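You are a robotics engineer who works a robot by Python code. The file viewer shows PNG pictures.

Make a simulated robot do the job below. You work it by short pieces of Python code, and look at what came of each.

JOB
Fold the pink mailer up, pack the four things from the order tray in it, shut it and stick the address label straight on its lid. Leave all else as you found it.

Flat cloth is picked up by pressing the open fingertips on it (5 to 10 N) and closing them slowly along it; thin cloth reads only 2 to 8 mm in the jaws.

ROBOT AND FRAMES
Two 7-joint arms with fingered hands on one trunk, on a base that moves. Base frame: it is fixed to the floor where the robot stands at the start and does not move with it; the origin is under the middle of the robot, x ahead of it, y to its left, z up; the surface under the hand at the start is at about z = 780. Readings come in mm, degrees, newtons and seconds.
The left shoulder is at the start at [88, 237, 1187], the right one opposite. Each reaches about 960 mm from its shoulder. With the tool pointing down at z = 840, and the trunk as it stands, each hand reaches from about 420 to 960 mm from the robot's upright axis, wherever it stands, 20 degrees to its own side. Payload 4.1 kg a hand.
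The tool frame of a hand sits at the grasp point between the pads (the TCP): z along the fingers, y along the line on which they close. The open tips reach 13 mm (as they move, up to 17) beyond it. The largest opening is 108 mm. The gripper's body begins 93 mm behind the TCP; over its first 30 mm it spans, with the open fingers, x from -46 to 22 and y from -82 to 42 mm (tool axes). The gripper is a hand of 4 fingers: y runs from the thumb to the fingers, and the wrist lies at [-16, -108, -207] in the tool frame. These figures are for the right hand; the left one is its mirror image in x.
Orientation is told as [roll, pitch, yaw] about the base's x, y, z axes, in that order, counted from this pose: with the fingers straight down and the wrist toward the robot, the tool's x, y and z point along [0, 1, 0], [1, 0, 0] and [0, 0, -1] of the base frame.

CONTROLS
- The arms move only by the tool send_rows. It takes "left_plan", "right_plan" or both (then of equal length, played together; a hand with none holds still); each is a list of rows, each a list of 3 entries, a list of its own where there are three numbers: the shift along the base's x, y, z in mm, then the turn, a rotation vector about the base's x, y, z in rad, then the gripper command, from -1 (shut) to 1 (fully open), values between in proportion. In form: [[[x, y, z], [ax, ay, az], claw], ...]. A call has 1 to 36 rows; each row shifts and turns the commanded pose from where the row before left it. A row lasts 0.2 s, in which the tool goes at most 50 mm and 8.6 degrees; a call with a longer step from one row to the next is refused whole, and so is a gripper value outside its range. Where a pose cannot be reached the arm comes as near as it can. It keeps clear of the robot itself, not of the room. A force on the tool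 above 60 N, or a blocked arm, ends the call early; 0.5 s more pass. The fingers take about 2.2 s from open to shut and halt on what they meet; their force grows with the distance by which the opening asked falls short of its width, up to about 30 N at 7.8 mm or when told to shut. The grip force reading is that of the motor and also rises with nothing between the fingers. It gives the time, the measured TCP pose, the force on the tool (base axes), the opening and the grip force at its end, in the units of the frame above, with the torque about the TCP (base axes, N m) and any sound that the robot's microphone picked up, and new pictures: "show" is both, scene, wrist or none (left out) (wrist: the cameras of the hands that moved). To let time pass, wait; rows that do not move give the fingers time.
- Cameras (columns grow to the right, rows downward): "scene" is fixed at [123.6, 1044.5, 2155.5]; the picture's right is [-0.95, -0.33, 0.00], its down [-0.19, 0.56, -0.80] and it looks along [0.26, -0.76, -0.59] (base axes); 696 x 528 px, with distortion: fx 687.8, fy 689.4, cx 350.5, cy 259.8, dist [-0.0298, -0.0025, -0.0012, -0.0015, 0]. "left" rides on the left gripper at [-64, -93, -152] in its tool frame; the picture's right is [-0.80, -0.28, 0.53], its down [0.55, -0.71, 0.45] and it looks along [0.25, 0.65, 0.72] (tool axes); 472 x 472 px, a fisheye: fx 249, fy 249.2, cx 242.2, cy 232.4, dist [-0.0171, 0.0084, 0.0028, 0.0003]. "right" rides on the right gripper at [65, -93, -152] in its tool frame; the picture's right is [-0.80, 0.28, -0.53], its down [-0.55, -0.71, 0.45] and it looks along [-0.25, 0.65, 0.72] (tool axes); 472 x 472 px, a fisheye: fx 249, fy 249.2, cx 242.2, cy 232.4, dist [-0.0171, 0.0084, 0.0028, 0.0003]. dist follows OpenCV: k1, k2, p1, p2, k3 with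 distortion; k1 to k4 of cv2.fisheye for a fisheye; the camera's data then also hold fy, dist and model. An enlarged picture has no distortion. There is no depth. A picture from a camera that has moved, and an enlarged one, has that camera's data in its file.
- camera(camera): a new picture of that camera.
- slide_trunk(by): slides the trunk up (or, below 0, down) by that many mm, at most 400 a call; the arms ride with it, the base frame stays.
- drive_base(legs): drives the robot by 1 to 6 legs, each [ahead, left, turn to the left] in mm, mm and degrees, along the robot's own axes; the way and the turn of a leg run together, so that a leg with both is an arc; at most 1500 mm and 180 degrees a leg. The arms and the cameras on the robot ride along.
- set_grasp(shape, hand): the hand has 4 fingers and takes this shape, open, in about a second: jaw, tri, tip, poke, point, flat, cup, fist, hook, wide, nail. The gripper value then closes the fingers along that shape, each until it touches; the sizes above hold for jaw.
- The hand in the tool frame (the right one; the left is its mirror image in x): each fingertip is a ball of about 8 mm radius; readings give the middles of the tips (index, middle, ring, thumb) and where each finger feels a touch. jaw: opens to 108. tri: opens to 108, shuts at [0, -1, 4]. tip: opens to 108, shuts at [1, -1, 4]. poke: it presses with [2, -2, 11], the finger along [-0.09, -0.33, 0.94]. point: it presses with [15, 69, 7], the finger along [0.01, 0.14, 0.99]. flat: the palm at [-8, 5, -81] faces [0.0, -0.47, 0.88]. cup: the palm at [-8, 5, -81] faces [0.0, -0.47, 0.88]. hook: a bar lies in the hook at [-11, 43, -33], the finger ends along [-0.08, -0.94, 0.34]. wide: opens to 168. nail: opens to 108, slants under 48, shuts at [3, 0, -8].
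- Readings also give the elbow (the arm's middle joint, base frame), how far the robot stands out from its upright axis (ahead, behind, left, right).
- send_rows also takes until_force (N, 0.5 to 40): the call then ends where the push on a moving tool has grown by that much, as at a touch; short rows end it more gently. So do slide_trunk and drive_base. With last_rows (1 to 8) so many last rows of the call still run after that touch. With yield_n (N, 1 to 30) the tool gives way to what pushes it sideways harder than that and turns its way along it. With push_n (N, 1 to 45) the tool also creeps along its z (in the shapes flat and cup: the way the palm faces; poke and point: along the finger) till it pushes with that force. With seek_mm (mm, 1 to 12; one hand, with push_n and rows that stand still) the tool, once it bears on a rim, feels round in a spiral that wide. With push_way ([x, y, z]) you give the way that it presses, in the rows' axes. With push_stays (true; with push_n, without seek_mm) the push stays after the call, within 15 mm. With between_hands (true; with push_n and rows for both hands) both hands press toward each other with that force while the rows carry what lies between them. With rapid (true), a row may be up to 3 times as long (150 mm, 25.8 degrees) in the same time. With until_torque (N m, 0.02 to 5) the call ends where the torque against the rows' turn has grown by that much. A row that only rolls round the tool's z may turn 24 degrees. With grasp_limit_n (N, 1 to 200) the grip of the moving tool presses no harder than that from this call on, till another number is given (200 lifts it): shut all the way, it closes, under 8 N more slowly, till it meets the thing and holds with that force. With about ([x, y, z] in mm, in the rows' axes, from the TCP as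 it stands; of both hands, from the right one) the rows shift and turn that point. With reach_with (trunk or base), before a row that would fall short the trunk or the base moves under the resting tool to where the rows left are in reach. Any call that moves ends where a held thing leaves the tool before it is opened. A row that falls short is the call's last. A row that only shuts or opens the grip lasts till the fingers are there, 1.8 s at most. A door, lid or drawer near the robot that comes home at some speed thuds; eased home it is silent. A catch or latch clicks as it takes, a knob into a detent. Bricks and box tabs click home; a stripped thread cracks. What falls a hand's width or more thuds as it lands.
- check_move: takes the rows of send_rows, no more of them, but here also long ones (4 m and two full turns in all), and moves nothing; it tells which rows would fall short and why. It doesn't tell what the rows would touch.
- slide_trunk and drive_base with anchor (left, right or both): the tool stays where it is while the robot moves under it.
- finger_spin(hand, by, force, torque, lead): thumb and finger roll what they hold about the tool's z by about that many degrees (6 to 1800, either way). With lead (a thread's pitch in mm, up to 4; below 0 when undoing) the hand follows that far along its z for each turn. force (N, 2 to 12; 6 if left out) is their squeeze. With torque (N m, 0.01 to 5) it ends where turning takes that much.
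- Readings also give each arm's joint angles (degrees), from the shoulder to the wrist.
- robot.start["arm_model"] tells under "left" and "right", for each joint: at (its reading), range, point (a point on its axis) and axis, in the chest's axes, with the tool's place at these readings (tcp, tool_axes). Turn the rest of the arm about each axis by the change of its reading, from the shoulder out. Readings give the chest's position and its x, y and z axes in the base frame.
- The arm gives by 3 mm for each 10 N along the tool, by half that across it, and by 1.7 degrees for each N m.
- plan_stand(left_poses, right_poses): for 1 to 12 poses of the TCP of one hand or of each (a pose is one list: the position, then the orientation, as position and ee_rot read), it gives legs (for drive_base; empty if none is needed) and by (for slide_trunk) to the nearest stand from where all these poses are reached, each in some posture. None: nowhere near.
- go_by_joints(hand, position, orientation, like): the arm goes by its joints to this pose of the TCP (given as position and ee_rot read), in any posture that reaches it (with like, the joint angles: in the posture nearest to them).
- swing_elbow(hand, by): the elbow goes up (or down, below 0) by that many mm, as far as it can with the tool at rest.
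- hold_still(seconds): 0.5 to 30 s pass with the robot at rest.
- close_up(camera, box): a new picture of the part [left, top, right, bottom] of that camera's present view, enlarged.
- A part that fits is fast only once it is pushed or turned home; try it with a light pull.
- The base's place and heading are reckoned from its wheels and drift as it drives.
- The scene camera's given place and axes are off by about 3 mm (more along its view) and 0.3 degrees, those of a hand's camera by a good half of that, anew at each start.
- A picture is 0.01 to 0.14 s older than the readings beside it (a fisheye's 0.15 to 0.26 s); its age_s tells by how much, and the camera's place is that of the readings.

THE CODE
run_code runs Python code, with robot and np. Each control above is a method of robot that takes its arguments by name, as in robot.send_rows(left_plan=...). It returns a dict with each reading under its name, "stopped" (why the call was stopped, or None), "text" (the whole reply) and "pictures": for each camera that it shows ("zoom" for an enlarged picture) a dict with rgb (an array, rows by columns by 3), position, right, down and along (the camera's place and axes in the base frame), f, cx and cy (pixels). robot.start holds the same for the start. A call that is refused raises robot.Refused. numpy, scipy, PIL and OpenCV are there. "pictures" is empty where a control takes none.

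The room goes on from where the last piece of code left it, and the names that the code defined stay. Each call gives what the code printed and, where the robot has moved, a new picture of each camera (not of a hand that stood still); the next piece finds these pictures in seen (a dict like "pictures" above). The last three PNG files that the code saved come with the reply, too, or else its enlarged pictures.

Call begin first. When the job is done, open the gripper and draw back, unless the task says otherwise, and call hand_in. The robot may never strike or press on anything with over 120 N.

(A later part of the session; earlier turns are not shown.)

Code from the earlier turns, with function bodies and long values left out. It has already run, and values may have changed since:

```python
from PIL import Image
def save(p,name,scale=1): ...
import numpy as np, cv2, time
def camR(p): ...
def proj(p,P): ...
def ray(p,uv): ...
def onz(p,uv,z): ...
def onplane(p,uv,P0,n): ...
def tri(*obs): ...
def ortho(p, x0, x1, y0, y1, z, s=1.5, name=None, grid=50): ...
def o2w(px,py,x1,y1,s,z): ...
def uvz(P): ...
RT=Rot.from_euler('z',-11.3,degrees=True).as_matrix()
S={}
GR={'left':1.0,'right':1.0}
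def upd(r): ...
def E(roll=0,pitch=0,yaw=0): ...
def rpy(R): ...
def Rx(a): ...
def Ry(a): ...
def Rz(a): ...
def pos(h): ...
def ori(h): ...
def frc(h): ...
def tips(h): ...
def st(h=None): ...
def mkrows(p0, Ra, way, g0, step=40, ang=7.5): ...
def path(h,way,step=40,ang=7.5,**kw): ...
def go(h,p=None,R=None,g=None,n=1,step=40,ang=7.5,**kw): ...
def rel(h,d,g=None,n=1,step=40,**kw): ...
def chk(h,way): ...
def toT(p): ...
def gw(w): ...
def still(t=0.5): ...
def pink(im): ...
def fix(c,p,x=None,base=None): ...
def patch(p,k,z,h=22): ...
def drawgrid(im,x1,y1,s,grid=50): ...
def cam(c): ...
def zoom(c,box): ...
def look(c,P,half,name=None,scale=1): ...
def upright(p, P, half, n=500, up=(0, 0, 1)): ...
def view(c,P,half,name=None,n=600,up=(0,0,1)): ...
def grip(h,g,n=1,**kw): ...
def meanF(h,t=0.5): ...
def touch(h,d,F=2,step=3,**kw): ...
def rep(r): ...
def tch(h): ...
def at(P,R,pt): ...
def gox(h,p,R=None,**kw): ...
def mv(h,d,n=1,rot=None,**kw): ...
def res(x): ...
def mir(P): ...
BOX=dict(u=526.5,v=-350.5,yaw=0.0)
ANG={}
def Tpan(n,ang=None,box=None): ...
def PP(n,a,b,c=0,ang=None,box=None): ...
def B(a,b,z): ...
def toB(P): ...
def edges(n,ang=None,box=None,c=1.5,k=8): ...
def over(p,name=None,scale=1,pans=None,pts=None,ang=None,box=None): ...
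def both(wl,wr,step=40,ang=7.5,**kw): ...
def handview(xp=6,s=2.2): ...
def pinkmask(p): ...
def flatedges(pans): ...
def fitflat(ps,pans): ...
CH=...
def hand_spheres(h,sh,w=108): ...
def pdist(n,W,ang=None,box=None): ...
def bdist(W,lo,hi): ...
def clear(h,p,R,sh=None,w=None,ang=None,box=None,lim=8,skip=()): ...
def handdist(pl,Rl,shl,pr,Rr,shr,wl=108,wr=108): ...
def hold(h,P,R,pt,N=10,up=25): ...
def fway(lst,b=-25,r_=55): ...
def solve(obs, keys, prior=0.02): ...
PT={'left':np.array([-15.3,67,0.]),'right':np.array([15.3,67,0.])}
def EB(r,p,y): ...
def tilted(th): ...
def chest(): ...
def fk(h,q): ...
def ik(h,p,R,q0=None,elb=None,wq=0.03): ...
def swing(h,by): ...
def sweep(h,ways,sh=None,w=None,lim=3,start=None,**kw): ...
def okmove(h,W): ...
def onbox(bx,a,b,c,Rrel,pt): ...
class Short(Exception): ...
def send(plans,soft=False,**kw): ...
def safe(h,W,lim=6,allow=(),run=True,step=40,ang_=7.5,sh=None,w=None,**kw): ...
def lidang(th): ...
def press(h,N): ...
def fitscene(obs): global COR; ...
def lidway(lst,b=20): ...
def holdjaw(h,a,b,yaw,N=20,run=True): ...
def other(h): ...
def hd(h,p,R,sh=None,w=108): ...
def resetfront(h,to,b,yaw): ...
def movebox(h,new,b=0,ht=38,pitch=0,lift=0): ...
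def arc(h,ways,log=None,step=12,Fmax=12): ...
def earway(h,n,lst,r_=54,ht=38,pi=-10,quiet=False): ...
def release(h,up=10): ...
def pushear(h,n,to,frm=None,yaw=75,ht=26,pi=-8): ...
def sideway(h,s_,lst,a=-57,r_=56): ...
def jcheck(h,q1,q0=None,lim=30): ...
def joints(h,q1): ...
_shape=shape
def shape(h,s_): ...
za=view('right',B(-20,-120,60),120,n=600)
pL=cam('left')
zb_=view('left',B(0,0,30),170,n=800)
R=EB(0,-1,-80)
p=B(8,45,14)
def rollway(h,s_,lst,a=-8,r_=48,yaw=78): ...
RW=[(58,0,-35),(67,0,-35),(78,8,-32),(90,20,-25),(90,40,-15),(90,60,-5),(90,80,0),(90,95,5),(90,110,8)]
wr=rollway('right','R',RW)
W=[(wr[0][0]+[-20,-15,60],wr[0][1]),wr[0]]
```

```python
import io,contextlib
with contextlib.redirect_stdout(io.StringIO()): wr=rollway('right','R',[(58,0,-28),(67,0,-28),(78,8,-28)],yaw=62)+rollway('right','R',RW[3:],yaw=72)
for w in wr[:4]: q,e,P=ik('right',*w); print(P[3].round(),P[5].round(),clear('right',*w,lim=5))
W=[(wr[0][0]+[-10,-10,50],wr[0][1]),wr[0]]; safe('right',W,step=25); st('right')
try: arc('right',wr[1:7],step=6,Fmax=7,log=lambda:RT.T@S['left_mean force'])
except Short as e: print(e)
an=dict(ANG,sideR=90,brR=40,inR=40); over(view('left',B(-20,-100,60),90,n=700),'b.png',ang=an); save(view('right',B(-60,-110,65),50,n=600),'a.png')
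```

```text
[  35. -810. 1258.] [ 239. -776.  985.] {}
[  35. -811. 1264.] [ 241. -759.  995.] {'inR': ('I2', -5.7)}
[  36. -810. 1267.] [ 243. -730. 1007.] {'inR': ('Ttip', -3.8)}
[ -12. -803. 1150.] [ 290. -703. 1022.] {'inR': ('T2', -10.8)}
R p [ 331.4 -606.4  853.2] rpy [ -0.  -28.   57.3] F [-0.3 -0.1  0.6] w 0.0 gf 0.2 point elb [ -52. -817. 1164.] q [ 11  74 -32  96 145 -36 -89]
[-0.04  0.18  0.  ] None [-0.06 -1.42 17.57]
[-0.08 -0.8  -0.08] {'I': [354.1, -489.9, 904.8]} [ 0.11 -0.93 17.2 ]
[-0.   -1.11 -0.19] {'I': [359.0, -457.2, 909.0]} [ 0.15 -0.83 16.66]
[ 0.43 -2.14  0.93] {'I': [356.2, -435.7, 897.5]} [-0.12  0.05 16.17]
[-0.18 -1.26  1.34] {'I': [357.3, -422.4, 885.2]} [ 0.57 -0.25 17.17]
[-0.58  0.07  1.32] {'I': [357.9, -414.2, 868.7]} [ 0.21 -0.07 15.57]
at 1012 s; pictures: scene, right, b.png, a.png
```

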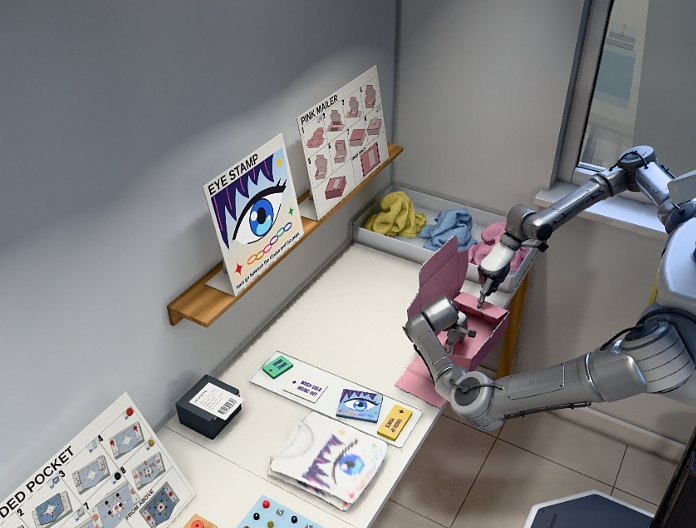

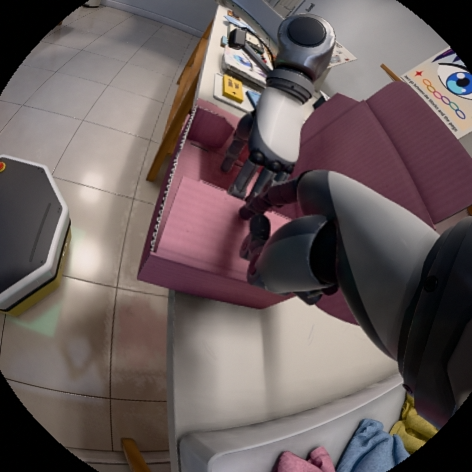

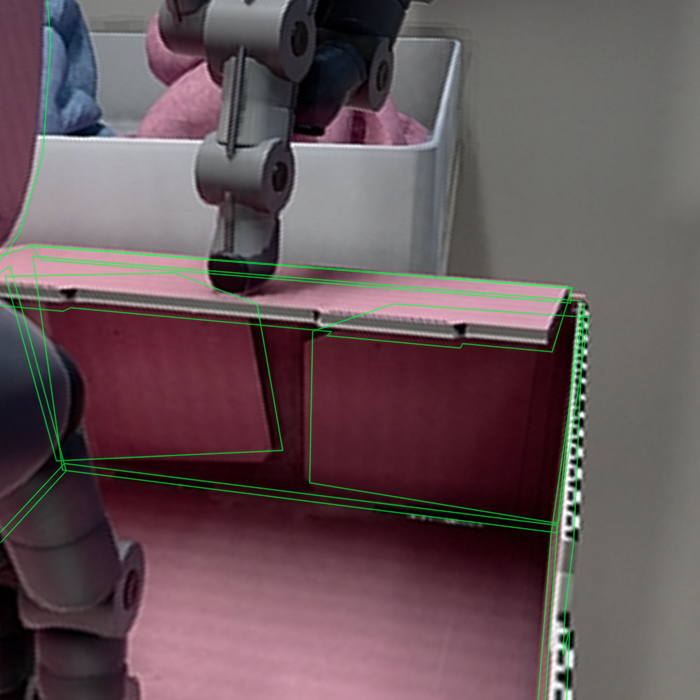

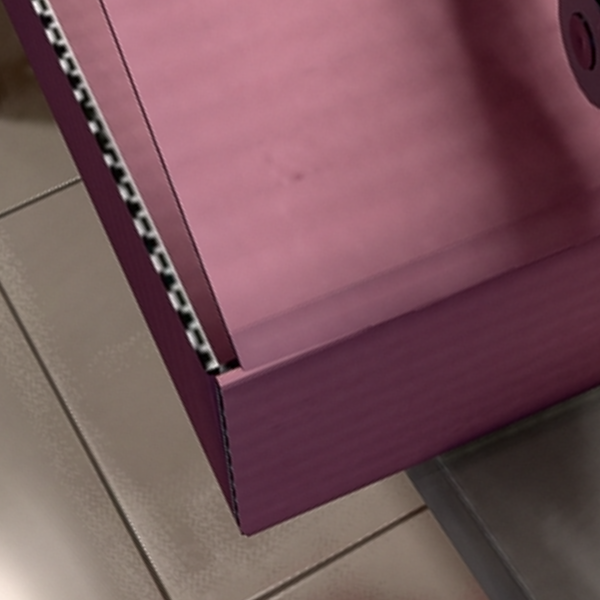

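```python
wr2=rollway('right','R',[(90,95,5),(90,108,8),(90,120,12)],yaw=72)
try: arc('right',wr2,step=5,Fmax=7,log=lambda:RT.T@S['left_mean force'])
except Short as e: print(e)
still(1)
an=dict(ANG,sideR=90,brR=90,inR=30); over(view('left',B(-20,-100,50),90,n=700),'b.png',ang=an); over(view('right',B(-60,-110,55),50,n=600),'a.png',ang=an)
```

```text
90 95 {'inR': ('Itip', 0.3)} (48.1, 'I1', 'Itip') {} [ 49.  71. -74. 115.  79. -38. -15.]
90 108 {'inR': ('Itip', 0.3)} (44.5, 'I1', 'I2') {} [ 50.  70. -75. 115.  77. -41. -12.]
90 120 {'inR': ('Itip', 0.3)} (42.5, 'I1', 'I2') {} [ 51.  68. -76. 114.  74. -45. -10.]
[-0.52  0.74  2.11] {'I': [363.1, -418.2, 857.2]} [ 0.33 -0.01 17.5 ]
[ 0.65 -0.47  2.06] {'I': [360.5, -418.3, 844.3]} [ 0.14 -0.23 17.19]
[0.59 0.81 1.71] {'I': [360.8, -422.1, 835.2]} [ 0.48 -0.38 16.94]
at 1017 s; pictures: scene, right, b.png, a.png
```

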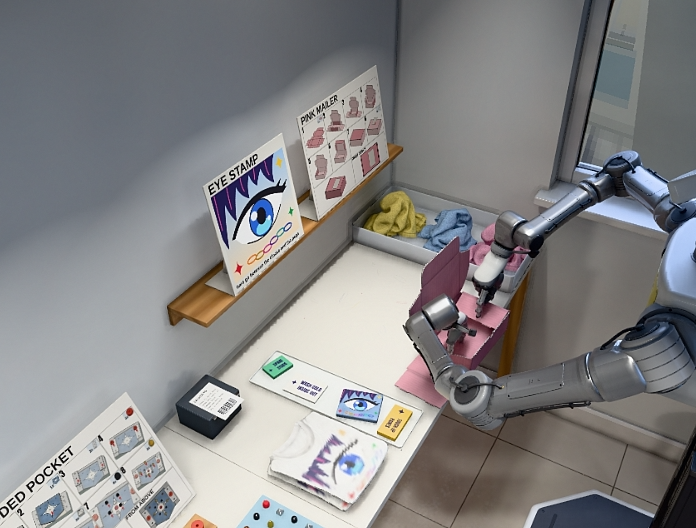

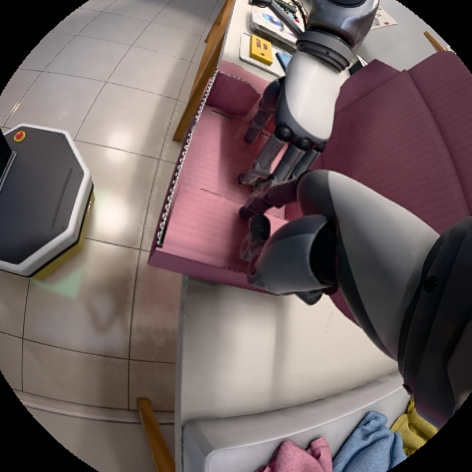

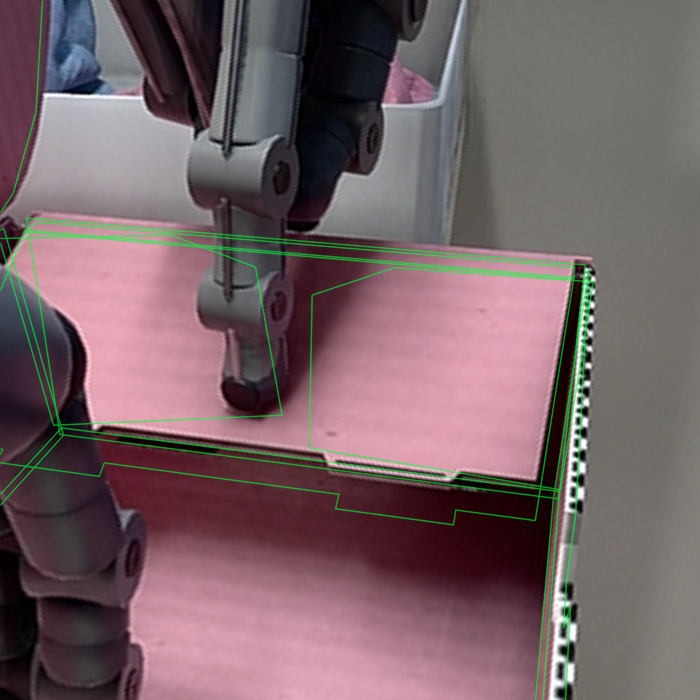

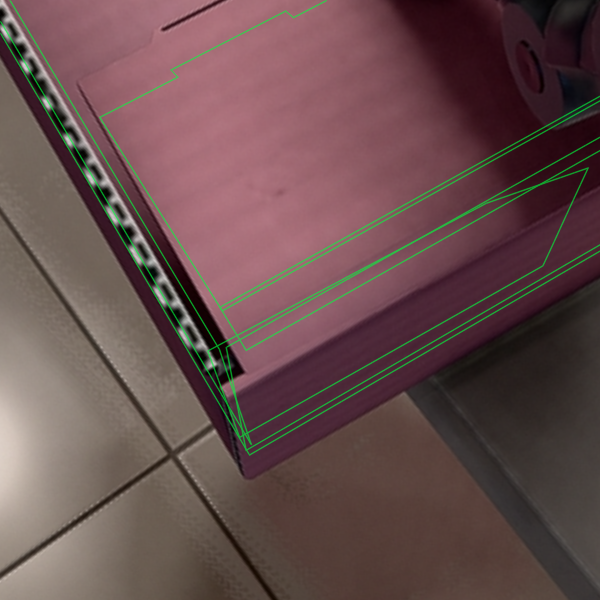

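```python
path('right',[wr2[1],wr2[0],wr[6],wr[5]],step=8); mv('right',[0,-10,45],2); ANG.update(sideR=75,brR=70,inR=5)
safe('right',[([250,-520,950],EB(0,0,35))],lim=5); shape('right','jaw'); grip('right',gw(80)); safe('right',[([215,-500,880],EB(0,-35,12))],lim=10); still()
za=view('right',B(-40,-110,60),90,n=700); over(za,'a.png'); zb_=view('left',B(-20,-100,60),100,n=600); over(zb_,'b.png'); st()
```

```text
L p [ 385.5 -314.5  795.1] rpy [  0.2  -0.5 -85.2] F [ 0.5 -1.1 16.8] w 54.4 gf 0.1 jaw elb [ 182.   54. 1041.] q [  48   15  -53   60 -104   55  128]
R p [ 213.6 -501.6  880.7] rpy [  0.  -34.9   6.8] F [ 0.4 -0.2 -0.3] w 80.5 gf 0.1 jaw elb [-264. -725. 1039.] q [-28  49 -29 126 -56 -30  88]
at 1026 s; pictures: scene, right, a.png, b.png
```

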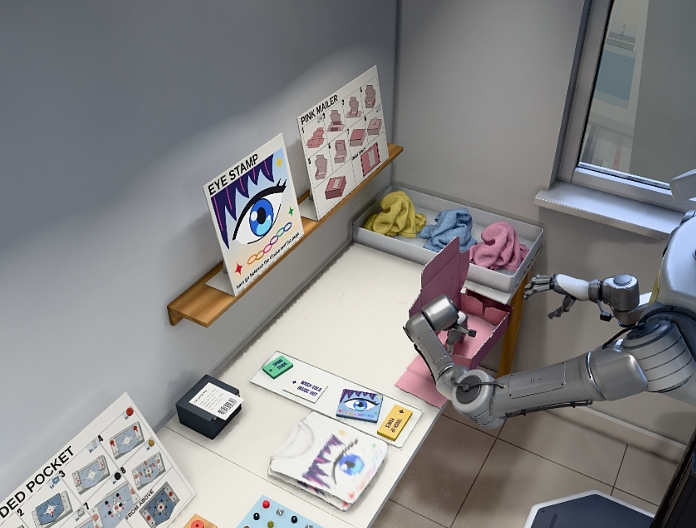

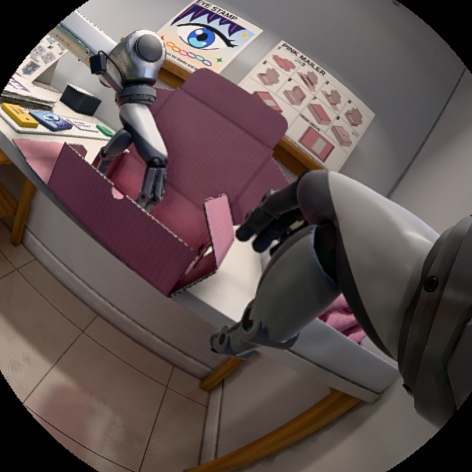

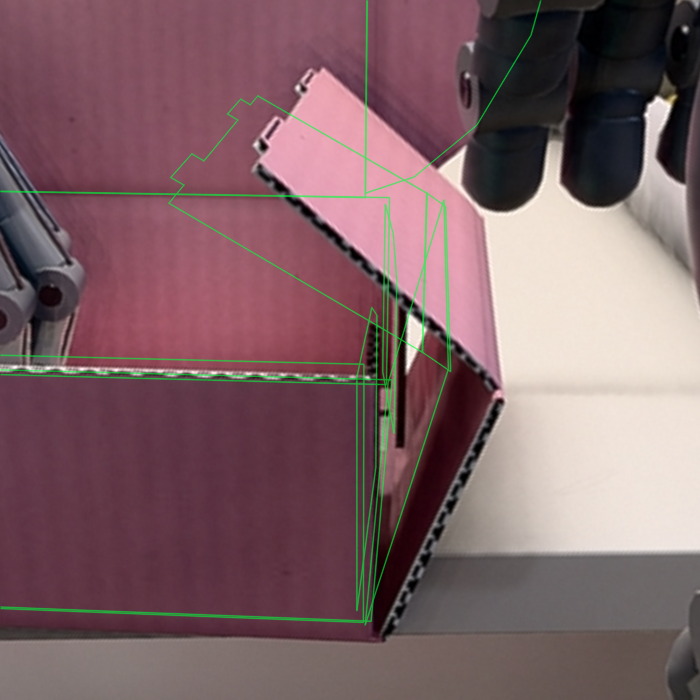

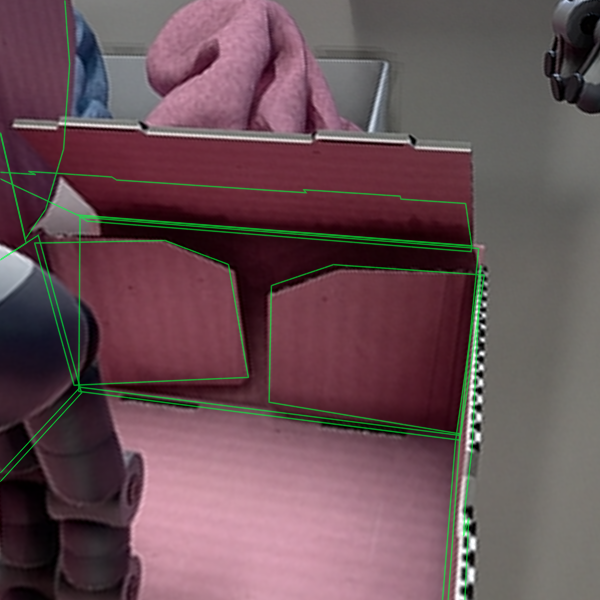

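```python
solve([(za,'base',(-76.5,-117.5),(383,637),-1.5),(za,'sideR',(-76.5,-188.5),(500,397),0),(za,'inR',(-71,-262),(259,167),0),(za,'inR',(71,-262),(322,69),0),(zb_,'inR',(-71,-262),(470,148),0),(zb_,'inR',(71,-262),(14,124),0),(zb_,'sideR',(-76.5,-188.5),(482,246),0)],['u','v','sideR','brR','inR'],prior=0.05)
def jawpose(h,F,w,pi,yaw):
    # pose that puts the middle fingertip at F with opening w
    t=np.clip(w/108,0,1); pt=np.array([-10. if h=='right' else 10.,8.5+53.5*t,4]); R=EB(0,pi,yaw); return at(F,R,pt),R
def pinchway(h,s_,lst,a=5,yaw=86,verbose=True):
    sg=1 if s_=='L' else -1; out=[]
    for sig,psi,r_,c,w,pi in lst:
        be=min(psi*0.9,90); an=dict(ANG); an.update({'side'+s_:sig,'br'+s_:be,'in'+s_:psi-be})
        F=PP('in'+s_,a,sg*(196.5+r_),-c,an); p,R=jawpose(h,F,w,pi,-sg*yaw); out.append((p,R,gw(w)))
        if verbose: print(sig,psi,toB(F).round(),w,clear(h,p,R,'jaw',w,ang=an,lim=8),hd(h,p,R,'jaw',w)[0])
    return out
PW=[(66,72,42,22,70,-15),(66,72,42,9,70,-15),(80,78,44,9,70,-15),(88,92,45,9,70,-12),(88,108,45,9,66,-10),(89,122,45,9,52,-8),(90,136,45,9,40,-5),(90,150,45,9,30,-3),(90,164,45,9,20,0),(90,180,45,9,11,0)]
wp=pinchway('right','R',PW)
W=[([250,-530,950],EB(0,-10,40)),(wp[0][0]+[0,-10,35],wp[0][1]),wp[0][:2]]; print(okmove('right',W+wp),sweep('right',W,w=75,lim=8))
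```

```text
{'u': 373.5, 'v': -358.7, 'sideR': 66.7, 'brR': 67.7, 'inR': 4.6} res 2.2
66 72 [   5. -125.  117.] 70 {} 112.4
66 72 [   5. -116.  107.] 70 {'inR': ('Itip', -0.1)} 101.7
80 78 [  5. -85. 100.] 70 {'inR': ('Itip', -0.0)} 70.4
88 92 [  5. -67.  83.] 70 {'inR': ('Itip', 0.1)} 47.9
88 108 [  5. -66.  69.] 66 {'inR': ('Itip', 0.2)} 41.5
89 122 [  5. -68.  57.] 52 {'sideR': ('Ttip', 6.6), 'inR': ('Mtip', 0.1)} 35.7
90 136 [  5. -72.  46.] 40 {'feR': ('Ttip', 1.3), 'beR': ('Ttip', 7.6), 'sideR': ('Ttip', 0.5), 'inR': ('Mtip', 0.0)} 34.5
90 150 [  5. -79.  38.] 30 {'feR': ('Ttip', -0.8), 'beR': ('Ttip', 6.3), 'sideR': ('Ttip', -1.5), 'inR': ('Mtip', -0.0)} 35.1
90 164 [  5. -88.  32.] 20 {'feR': ('Ttip', -1.1), 'beR': ('Ttip', 5.6), 'sideR': ('Ttip', -1.9), 'inR': ('Mtip', 0.1)} 36.6
90 180 [   5. -100.   28.] 11 {'feR': ('Ttip', 2.3), 'beR': ('Ttip', 6.1), 'sideR': ('Ttip', 1.6), 'inR': ('Rtip', -0.4)} 44.7
(True, 'every row is in reach') {}
at 1026 s; pictures: scene
```

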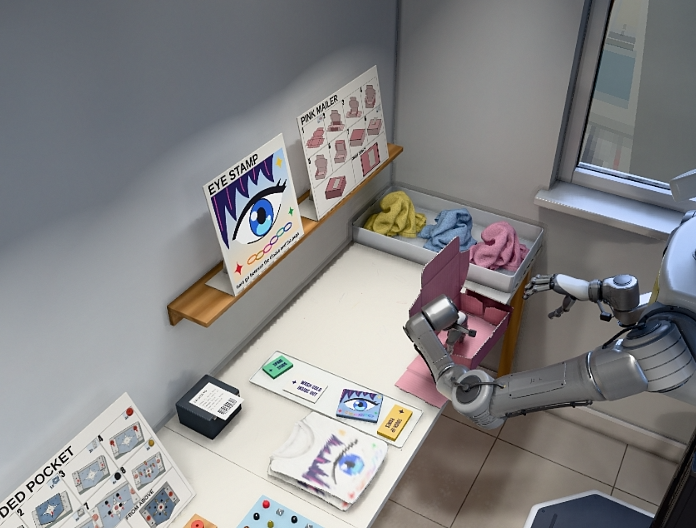

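```python
def jstep(h,w,n=None,step=5,**kw):
    p,R,g=w; rows=mkrows(pos(h),ori(h),[(p,R,g,n or 1)],GR[h],step,3); g0=GR[h]; m=len(rows)
    k=max(1,min(m,int(abs(g-g0)*54/4)))
    for i,r_ in enumerate(rows): r_[2]=float(g0+(g-g0)*np.ceil((i+1)/m*k)/k)
    return send({h:rows},**kw)
def jarc(h,ways,Fmax=8,**kw):
    for w in ways:
        r=jstep(h,w,**kw); F=meanF(h); print(F,'w',S[h+'_gripper_width'],'gf',S[h+'_grip_force'],{k:toB(np.array(v)).round().tolist() for k,v in (tch(h) or {}).items()})
        if np.linalg.norm(F)>Fmax: raise Short('force')
grip('right',gw(70),1,grasp_limit_n=20); safe('right',W,w=70,step=30); gox('right',*wp[0][:2]); st('right')
try: jarc('right',wp[1:8])
except Short as e: print(e)
an=dict(ANG,sideR=90,brR=90,inR=60); over(view('left',B(-20,-100,40),90,n=700),'b.png',ang=an); over(view('right',B(-60,-110,55),50,n=600),'a.png',ang=an)
```

```text
R p [ 352.4 -522.4  889.7] rpy [  0.1 -14.7  81.1] F [-0.5 -0.5 -0.5] w 70.3 gf 0.0 jaw elb [ 120. -764. 1308.] q [  76   74 -126   94   14   38   43]
[-0.41  0.16  0.45] w 70.3 gf 0.1 {}
[-0.01 -0.42  0.19] w 70.0 gf 0.1 {'I': [-20.0, -79.0, 93.0]}
[-0.08  0.23  0.74] w 70.5 gf 0.1 {'M': [8.0, -65.0, 74.0]}
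[0.58 0.46 1.42] w 66.3 gf 0.1 {'M': [7.0, -65.0, 59.0]}
[0.25 0.13 0.88] w 51.8 gf 0.1 {'M': [12.0, -68.0, 49.0]}
[ 0.33 -1.22  1.66] w 38.3 gf 3.9 {'I': [-13.0, -80.0, 41.0], 'M': [7.0, -76.0, 38.0], 'T': [-7.0, -121.0, 43.0]}
[ -0.31 -10.44   7.97] w 32.1 gf 11.2 {'I': [-13.0, -91.0, 37.0], 'T': [-7.0, -121.0, 41.0]}
force
at 1043 s; pictures: scene, right, b.png, a.png
```

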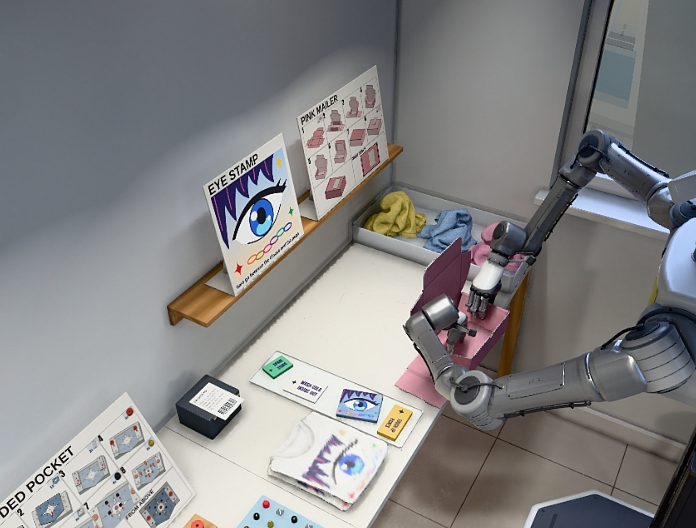

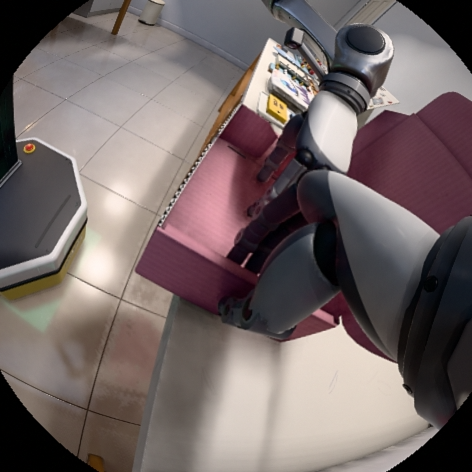

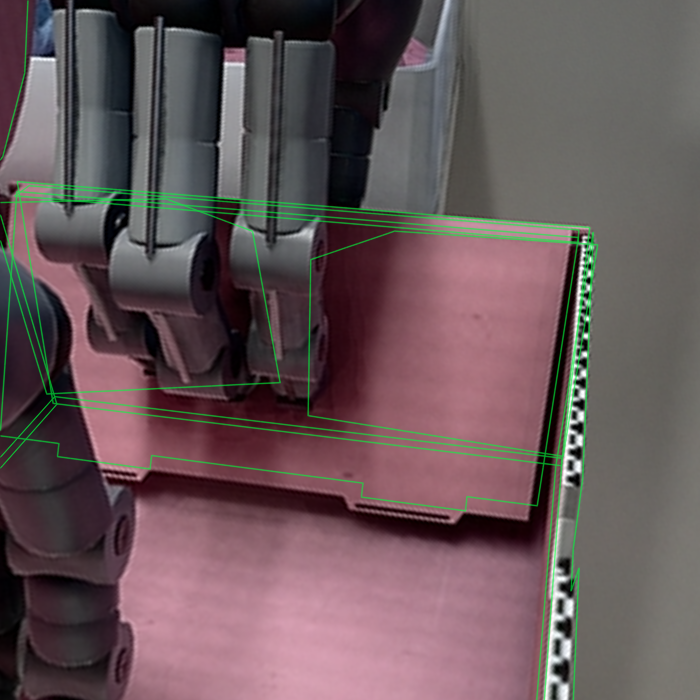

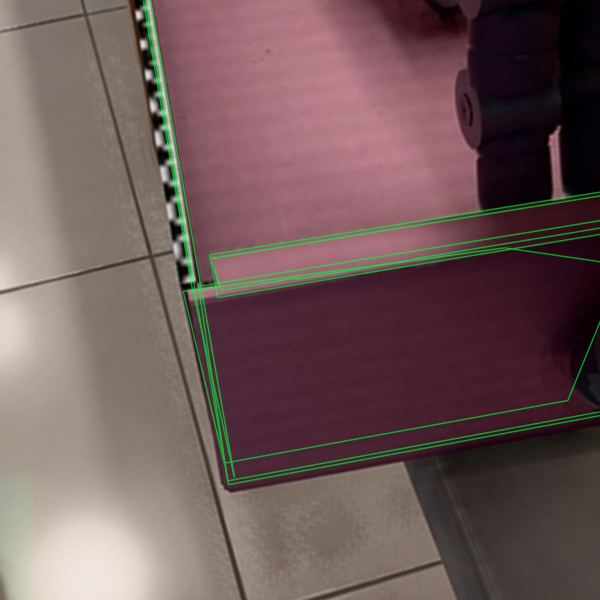

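```python
def balance(h,tol=2.5,kk=0.22,n=4,axes=(1,1,1)):
    for i in range(n):
        F=meanF(h)*np.array(axes)
        if np.linalg.norm(F)<tol: break
        mv(h,np.clip(F*kk,-2.5,2.5),2)
    print('bal',F,'w',S[h+'_gripper_width'],'gf',S[h+'_grip_force'],{k:toB(np.array(v)).round().tolist() for k,v in (tch(h) or {}).items()})
balance('right')
for w in (25,20):
    grip('right',gw(w),1); balance('right')
an=dict(ANG,sideR=90,brR=90,inR=70); over(view('left',B(-20,-100,30),70,n=700),'b.png',ang=an); save(view('right',B(-60,-110,55),40,n=600),'a.png')
```

```text
bal [-0.39  0.08  0.9 ] w 30.6 gf 1.5 {'R': [22.0, -91.0, 41.0], 'T': [-6.0, -120.0, 39.0]}
bal [ 0.81 -0.59  0.75] w 25.7 gf 3.2 {'I': [-13.0, -93.0, 38.0], 'R': [22.0, -95.0, 41.0], 'T': [-6.0, -120.0, 40.0]}
bal [-0.54 -1.19  0.47] w 21.1 gf 4.5 {'I': [-13.0, -96.0, 38.0], 'R': [21.0, -99.0, 41.0], 'T': [-7.0, -119.0, 38.0]}
at 1057 s; pictures: scene, right, b.png, a.png
```

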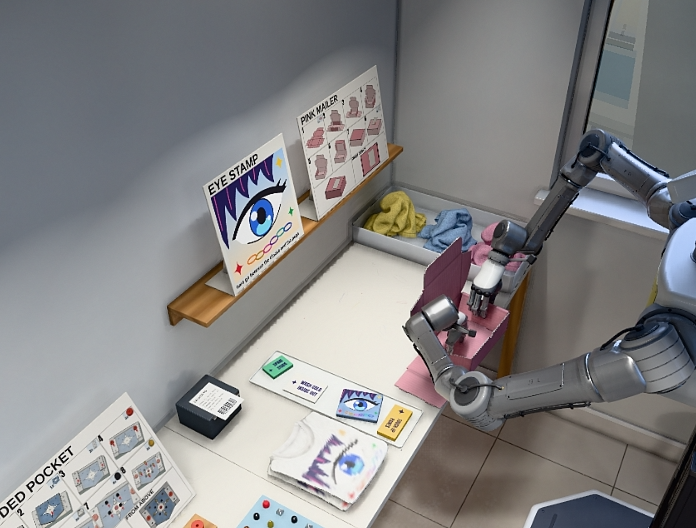

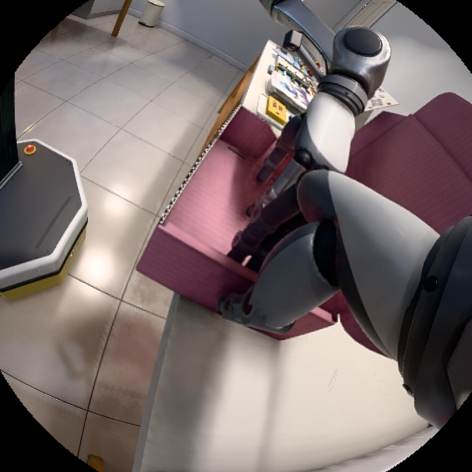

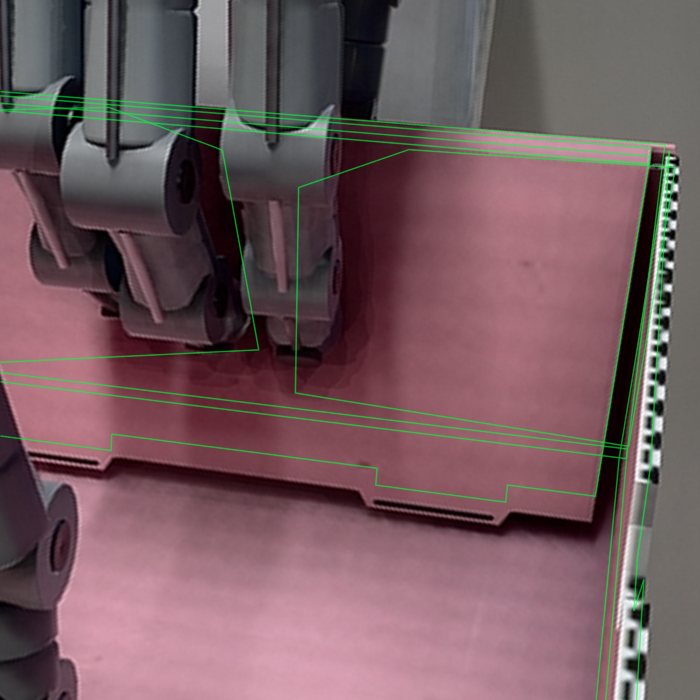

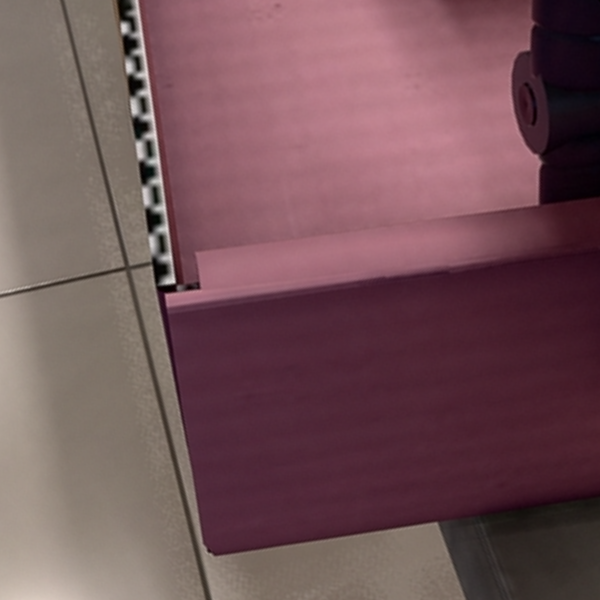

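```python
for w in (16,11,6):
    grip('right',gw(w),1); balance('right')
an=dict(ANG,sideR=90,brR=90,inR=90); over(view('left',B(-20,-100,30),70,n=700),'b.png',ang=an); save(view('right',B(-60,-110,55),40,n=600),'a.png')
```

```text
bal [ 0.06 -2.29  0.01] w 18.7 gf 11.2 {'I': [-14.0, -99.0, 39.0], 'M': [3.0, -100.0, 39.0], 'R': [21.0, -101.0, 43.0], 'T': [-8.0, -120.0, 41.0]}
bal [ 0.37 -1.82 -0.09] w 16.0 gf 18.8 {'I': [-14.0, -101.0, 39.0], 'M': [4.0, -102.0, 40.0], 'R': [22.0, -103.0, 43.0], 'T': [-7.0, -121.0, 42.0]}
bal [ 0.27 -1.88  0.2 ] w 16.1 gf 19.7 {'I': [-14.0, -101.0, 40.0], 'M': [5.0, -101.0, 40.0], 'R': [21.0, -103.0, 43.0], 'T': [-6.0, -120.0, 41.0]}
at 1065 s; pictures: scene, right, b.png, a.png
```

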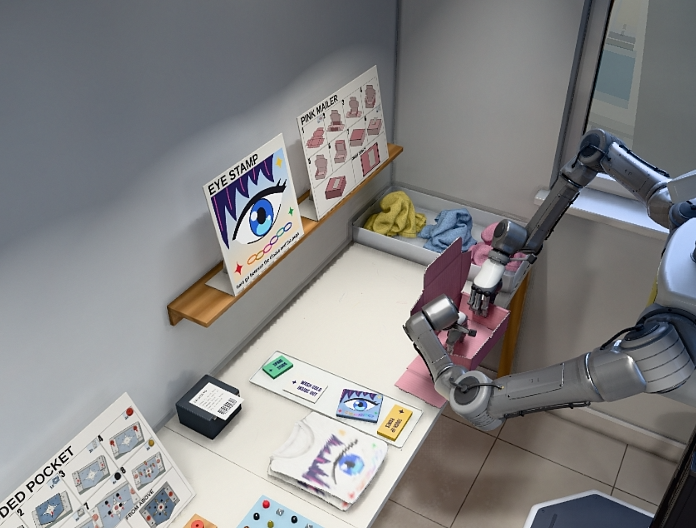

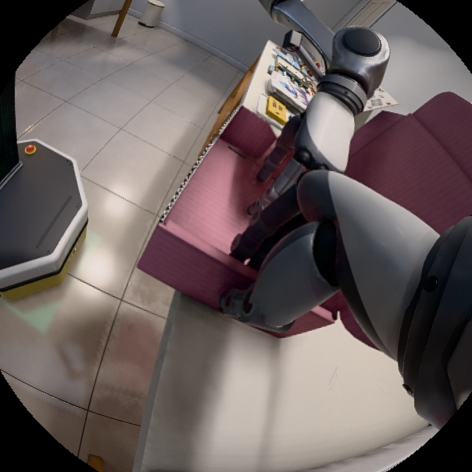

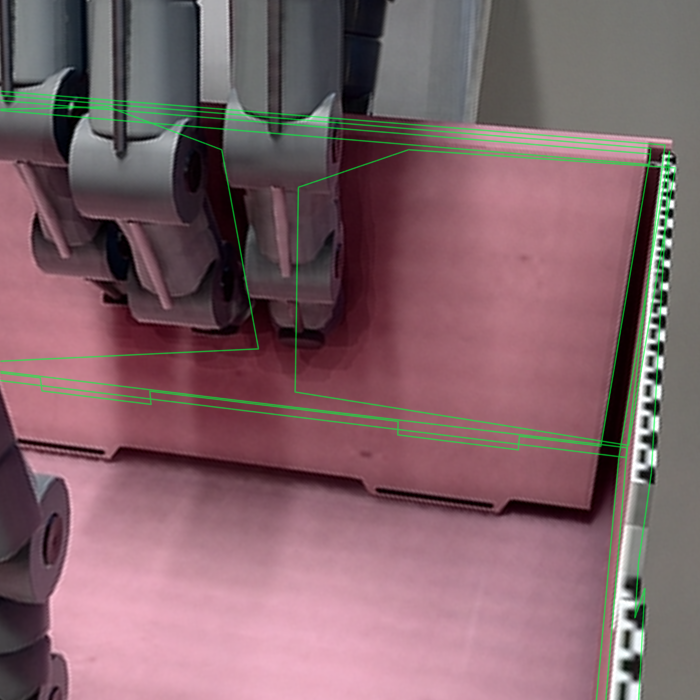

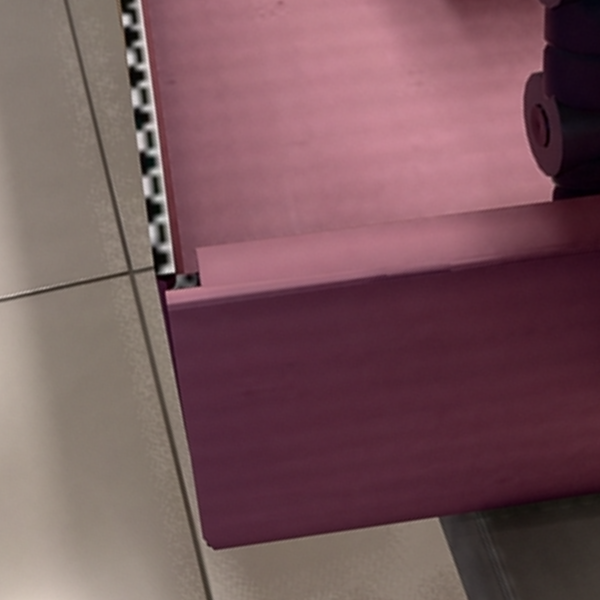

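```python
z1=view('left',B(-66,-113,64),22,n=500); z2=view('right',B(-68,-113,66),16,n=500); z3=view('left',B(-45,-97,3),30,n=500)
Image.fromarray(np.hstack([z1['rgb'],z2['rgb'],z3['rgb']])).save('a.png')
zb_=view('left',B(-20,-100,30),70,n=700); print(toB(onz(zb_,(500,512),783.5)),toB(onz(zb_,(378,499),783.5)),toB(onz(zb_,(590,510),786)), toB(z1['position']),toB(z2['position']))
```

```text
[-53.01 -88.54   3.5 ] [-28.53 -87.5    3.5 ] [-70.41 -89.69   6.  ] [-71.09 131.05 170.44] [ -77.01 -207.81  195.12]
at 1065 s; pictures: a.png
```

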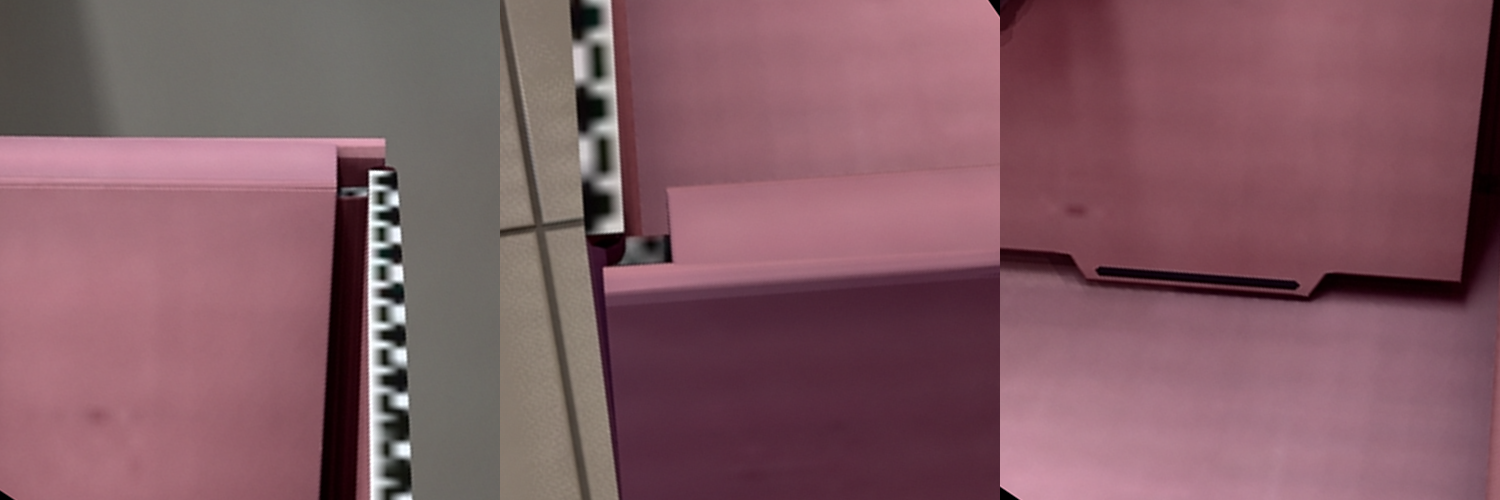

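```python
ANG.update(sideR=90,brR=100,inR=60)
grip('right',gw(24),1); balance('right')
def jaw2(h,s_,zf,w,pi,a=5,bo=119.5,yaw=88):
    # thumb pad on the outer wall, middle fingertip at height zf
    sg=1 if s_=='L' else -1; R=EB(0,pi,-sg*yaw); P,r_,nm=hand_spheres(h,'jaw',w); T=[i for i,n in enumerate(nm) if n[0]=='T']
    p,_=jawpose(h,B(a,sg*100,zf),w,pi,-sg*yaw); bb=sg*toB(p+P[T]@R.T)[:,1]-r_[T]; zz=(p+P[T]@R.T)[:,2]-780
    d=bo-bb[zz<76].min(); return p+Rz(BOX['yaw'])@[0,sg*d,0],R,gw(w)
ws=[jaw2('right','R',30,28,3,bo=120),jaw2('right','R',23,32,7,bo=120),jaw2('right','R',17,35,10,bo=120)]
for w,ww in zip(ws,(28,32,35)): print(toB(w[0]),clear('right',*w[:2],'jaw',ww),hd('right',*w[:2],'jaw',ww))
print(toB(pos('right')))
jarc('right',ws,step=4); balance('right')
```

```text
bal [-0.21  1.81  0.79] w 25.5 gf 0.0 {'I': [-14.0, -97.0, 40.0], 'M': [4.0, -98.0, 39.0]}
[  -5.77 -105.13   35.17] {'feR': ('Ttip', 1.7), 'beR': ('Ttip', 5.2), 'sideR': ('Ttip', 1.0), 'inR': ('Mtip', 1.6)} (31.6, 'M1', 'M1')
[  -5.82 -103.23   29.94] {'feR': ('Ttip', 1.7), 'beR': ('Ttip', 4.7), 'sideR': ('Ttip', 1.0), 'brR': ('T2', 6.5), 'inR': ('Mtip', 2.5)} (23.7, 'M1', 'R1')
[  -5.86 -101.9    25.43] {'base': ('Mtip', 6.5), 'feR': ('Ttip', 1.7), 'beR': ('Ttip', 4.2), 'sideR': ('Ttip', 1.0), 'brR': ('T2', 4.0), 'inR': ('Mtip', 2.7)} (18.6, 'M1', 'R1')
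[  -5.9  -108.92   44.5 ]
[0.32 0.45 0.86] w 28.8 gf 0.1 {'I': [-15.0, -91.0, 28.0], 'M': [5.0, -89.0, 28.0]}
[-0.54 -1.21  0.08] w 31.0 gf 1.9 {'R': [22.0, -94.0, 22.0], 'T': [-5.0, -122.0, 27.0]}
[-0.56 -2.95  0.22] w 36.2 gf 0.0 {'I': [-13.0, -83.0, 15.0], 'T': [-4.0, -119.0, 29.0]}
bal [ 0.15 -5.39 -0.67] w 33.2 gf 0.2 {'I': [-13.0, -87.0, 16.0], 'R': [22.0, -88.0, 20.0], 'T': [-5.0, -120.0, 29.0]}
at 1078 s; pictures: scene, right
```

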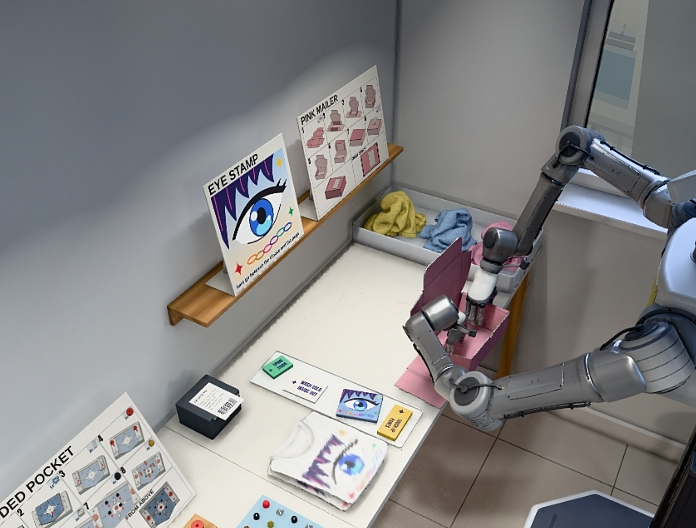

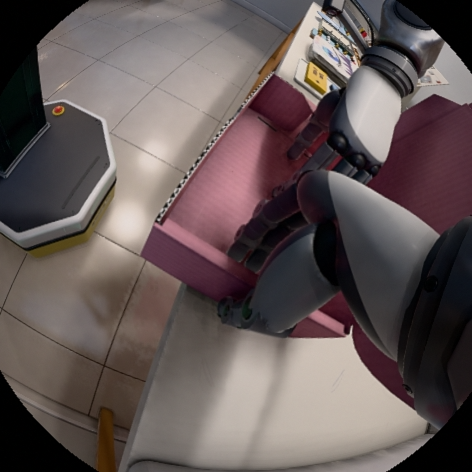

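```python
def squeeze(h,s_,ws,lim=30):
    sg=1 if s_=='L' else -1
    for w in ws:
        w0=S[h+'_gripper_width']; F=meanF(h); d=Rz(BOX['yaw'])@np.array([0,sg,0.])
        sh=np.clip(min(w0-w,5)/2+0.2*(F@d),-1,4)
        r=send({h:[[list(RT@d*sh),[0,0,0],gw(w)],[[0,0,0],[0,0,0],gw(w)],[[0,0,0],[0,0,0],gw(w)]]},grasp_limit_n=lim)
        F=meanF(h); print(w,F,'w',S[h+'_gripper_width'],'gf',S[h+'_grip_force'],{k:toB(np.array(v)).round().tolist() for k,v in (tch(h) or {}).items()})
        if np.linalg.norm(F)>15: break
squeeze('right','R',[29,24,19,14])
an=dict(ANG,sideR=90,brR=90,inR=90); over(view('left',B(-20,-100,30),70,n=700),'b.png',ang=an); save(view('right',B(-60,-110,55),40,n=600),'a.png')
```

```text
29 [ 0.53 -1.71  0.95] w 29.2 gf 2.2 {'R': [23.0, -93.0, 21.0], 'T': [-5.0, -121.0, 29.0]}
24 [ 1.7  -0.11  2.04] w 26.6 gf 7.3 {'I': [-13.0, -97.0, 17.0], 'M': [5.0, -96.0, 18.0], 'R': [21.0, -98.0, 21.0], 'T': [-6.0, -122.0, 28.0]}
19 [ 1.22 -1.95  0.97] w 18.5 gf 3.4 {'I': [-14.0, -105.0, 18.0], 'M': [4.0, -105.0, 18.0], 'R': [21.0, -107.0, 22.0], 'T': [-7.0, -121.0, 26.0]}
14 [ 0.08  1.42 -0.32] w 14.1 gf 3.0 {'I': [-14.0, -106.0, 21.0], 'M': [4.0, -106.0, 20.0], 'R': [22.0, -107.0, 24.0], 'T': [-6.0, -121.0, 28.0]}
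at 1087 s; pictures: scene, right, b.png, a.png
```

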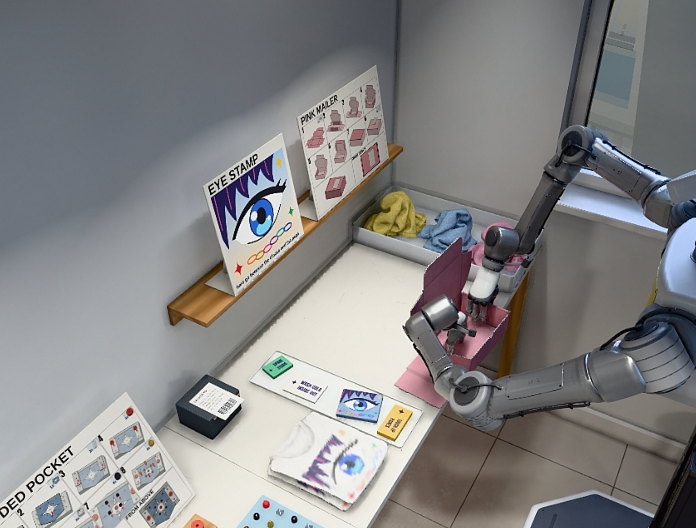

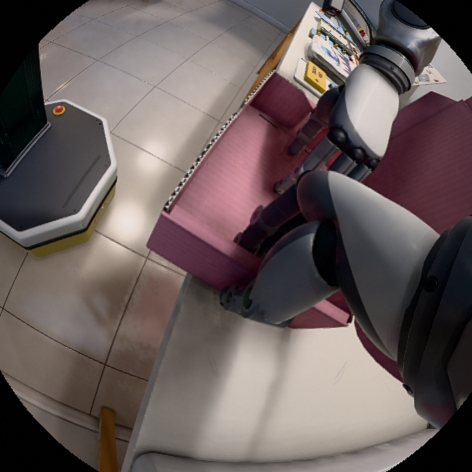

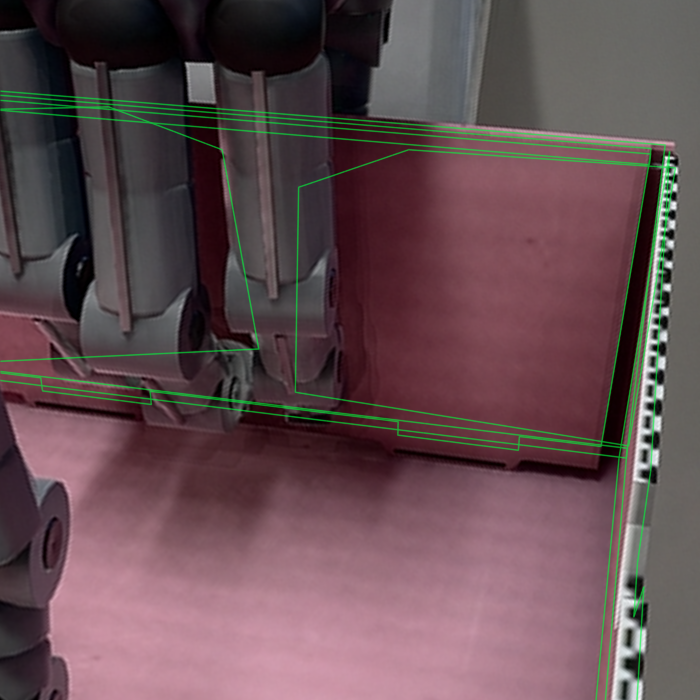

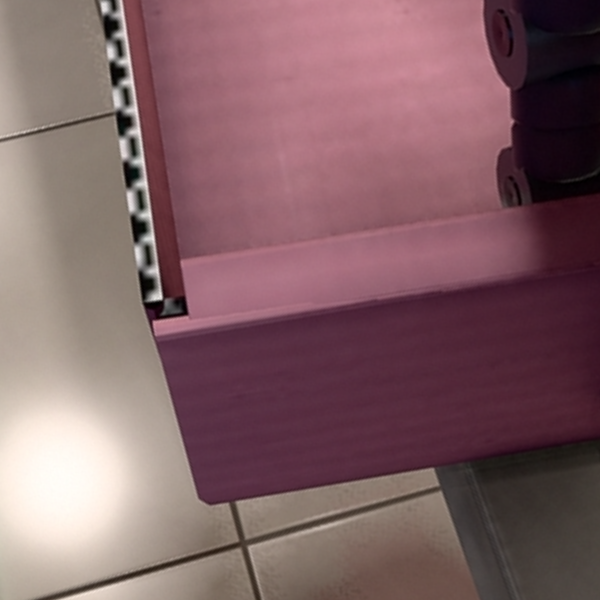

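```python
squeeze('right','R',[9,4,0],lim=25)
over(view('left',B(-20,-100,30),70,n=700),'b.png',ang=an); save(view('left',B(-45,-110,3),30,n=500),'a.png')
```

```text
extra {'heard': 'click, click'}
9 [-0.5  -0.76 -0.5 ] w 12.7 gf 11.9 {'I': [-14.0, -110.0, 22.0], 'M': [4.0, -112.0, 21.0], 'T': [-8.0, -119.0, 27.0]}
4 [ 0.31  2.85 -1.12] w 8.3 gf 17.4 {'I': [-14.0, -110.0, 22.0], 'M': [6.0, -111.0, 22.0], 'R': [23.0, -112.0, 26.0], 'T': [-6.0, -121.0, 28.0]}
0 [0.87 5.67 0.04] w 6.4 gf 24.9 {'I': [-14.0, -110.0, 22.0], 'M': [4.0, -111.0, 23.0], 'R': [23.0, -111.0, 26.0], 'T': [-6.0, -120.0, 27.0]}
at 1094 s; pictures: scene, right, b.png, a.png
```

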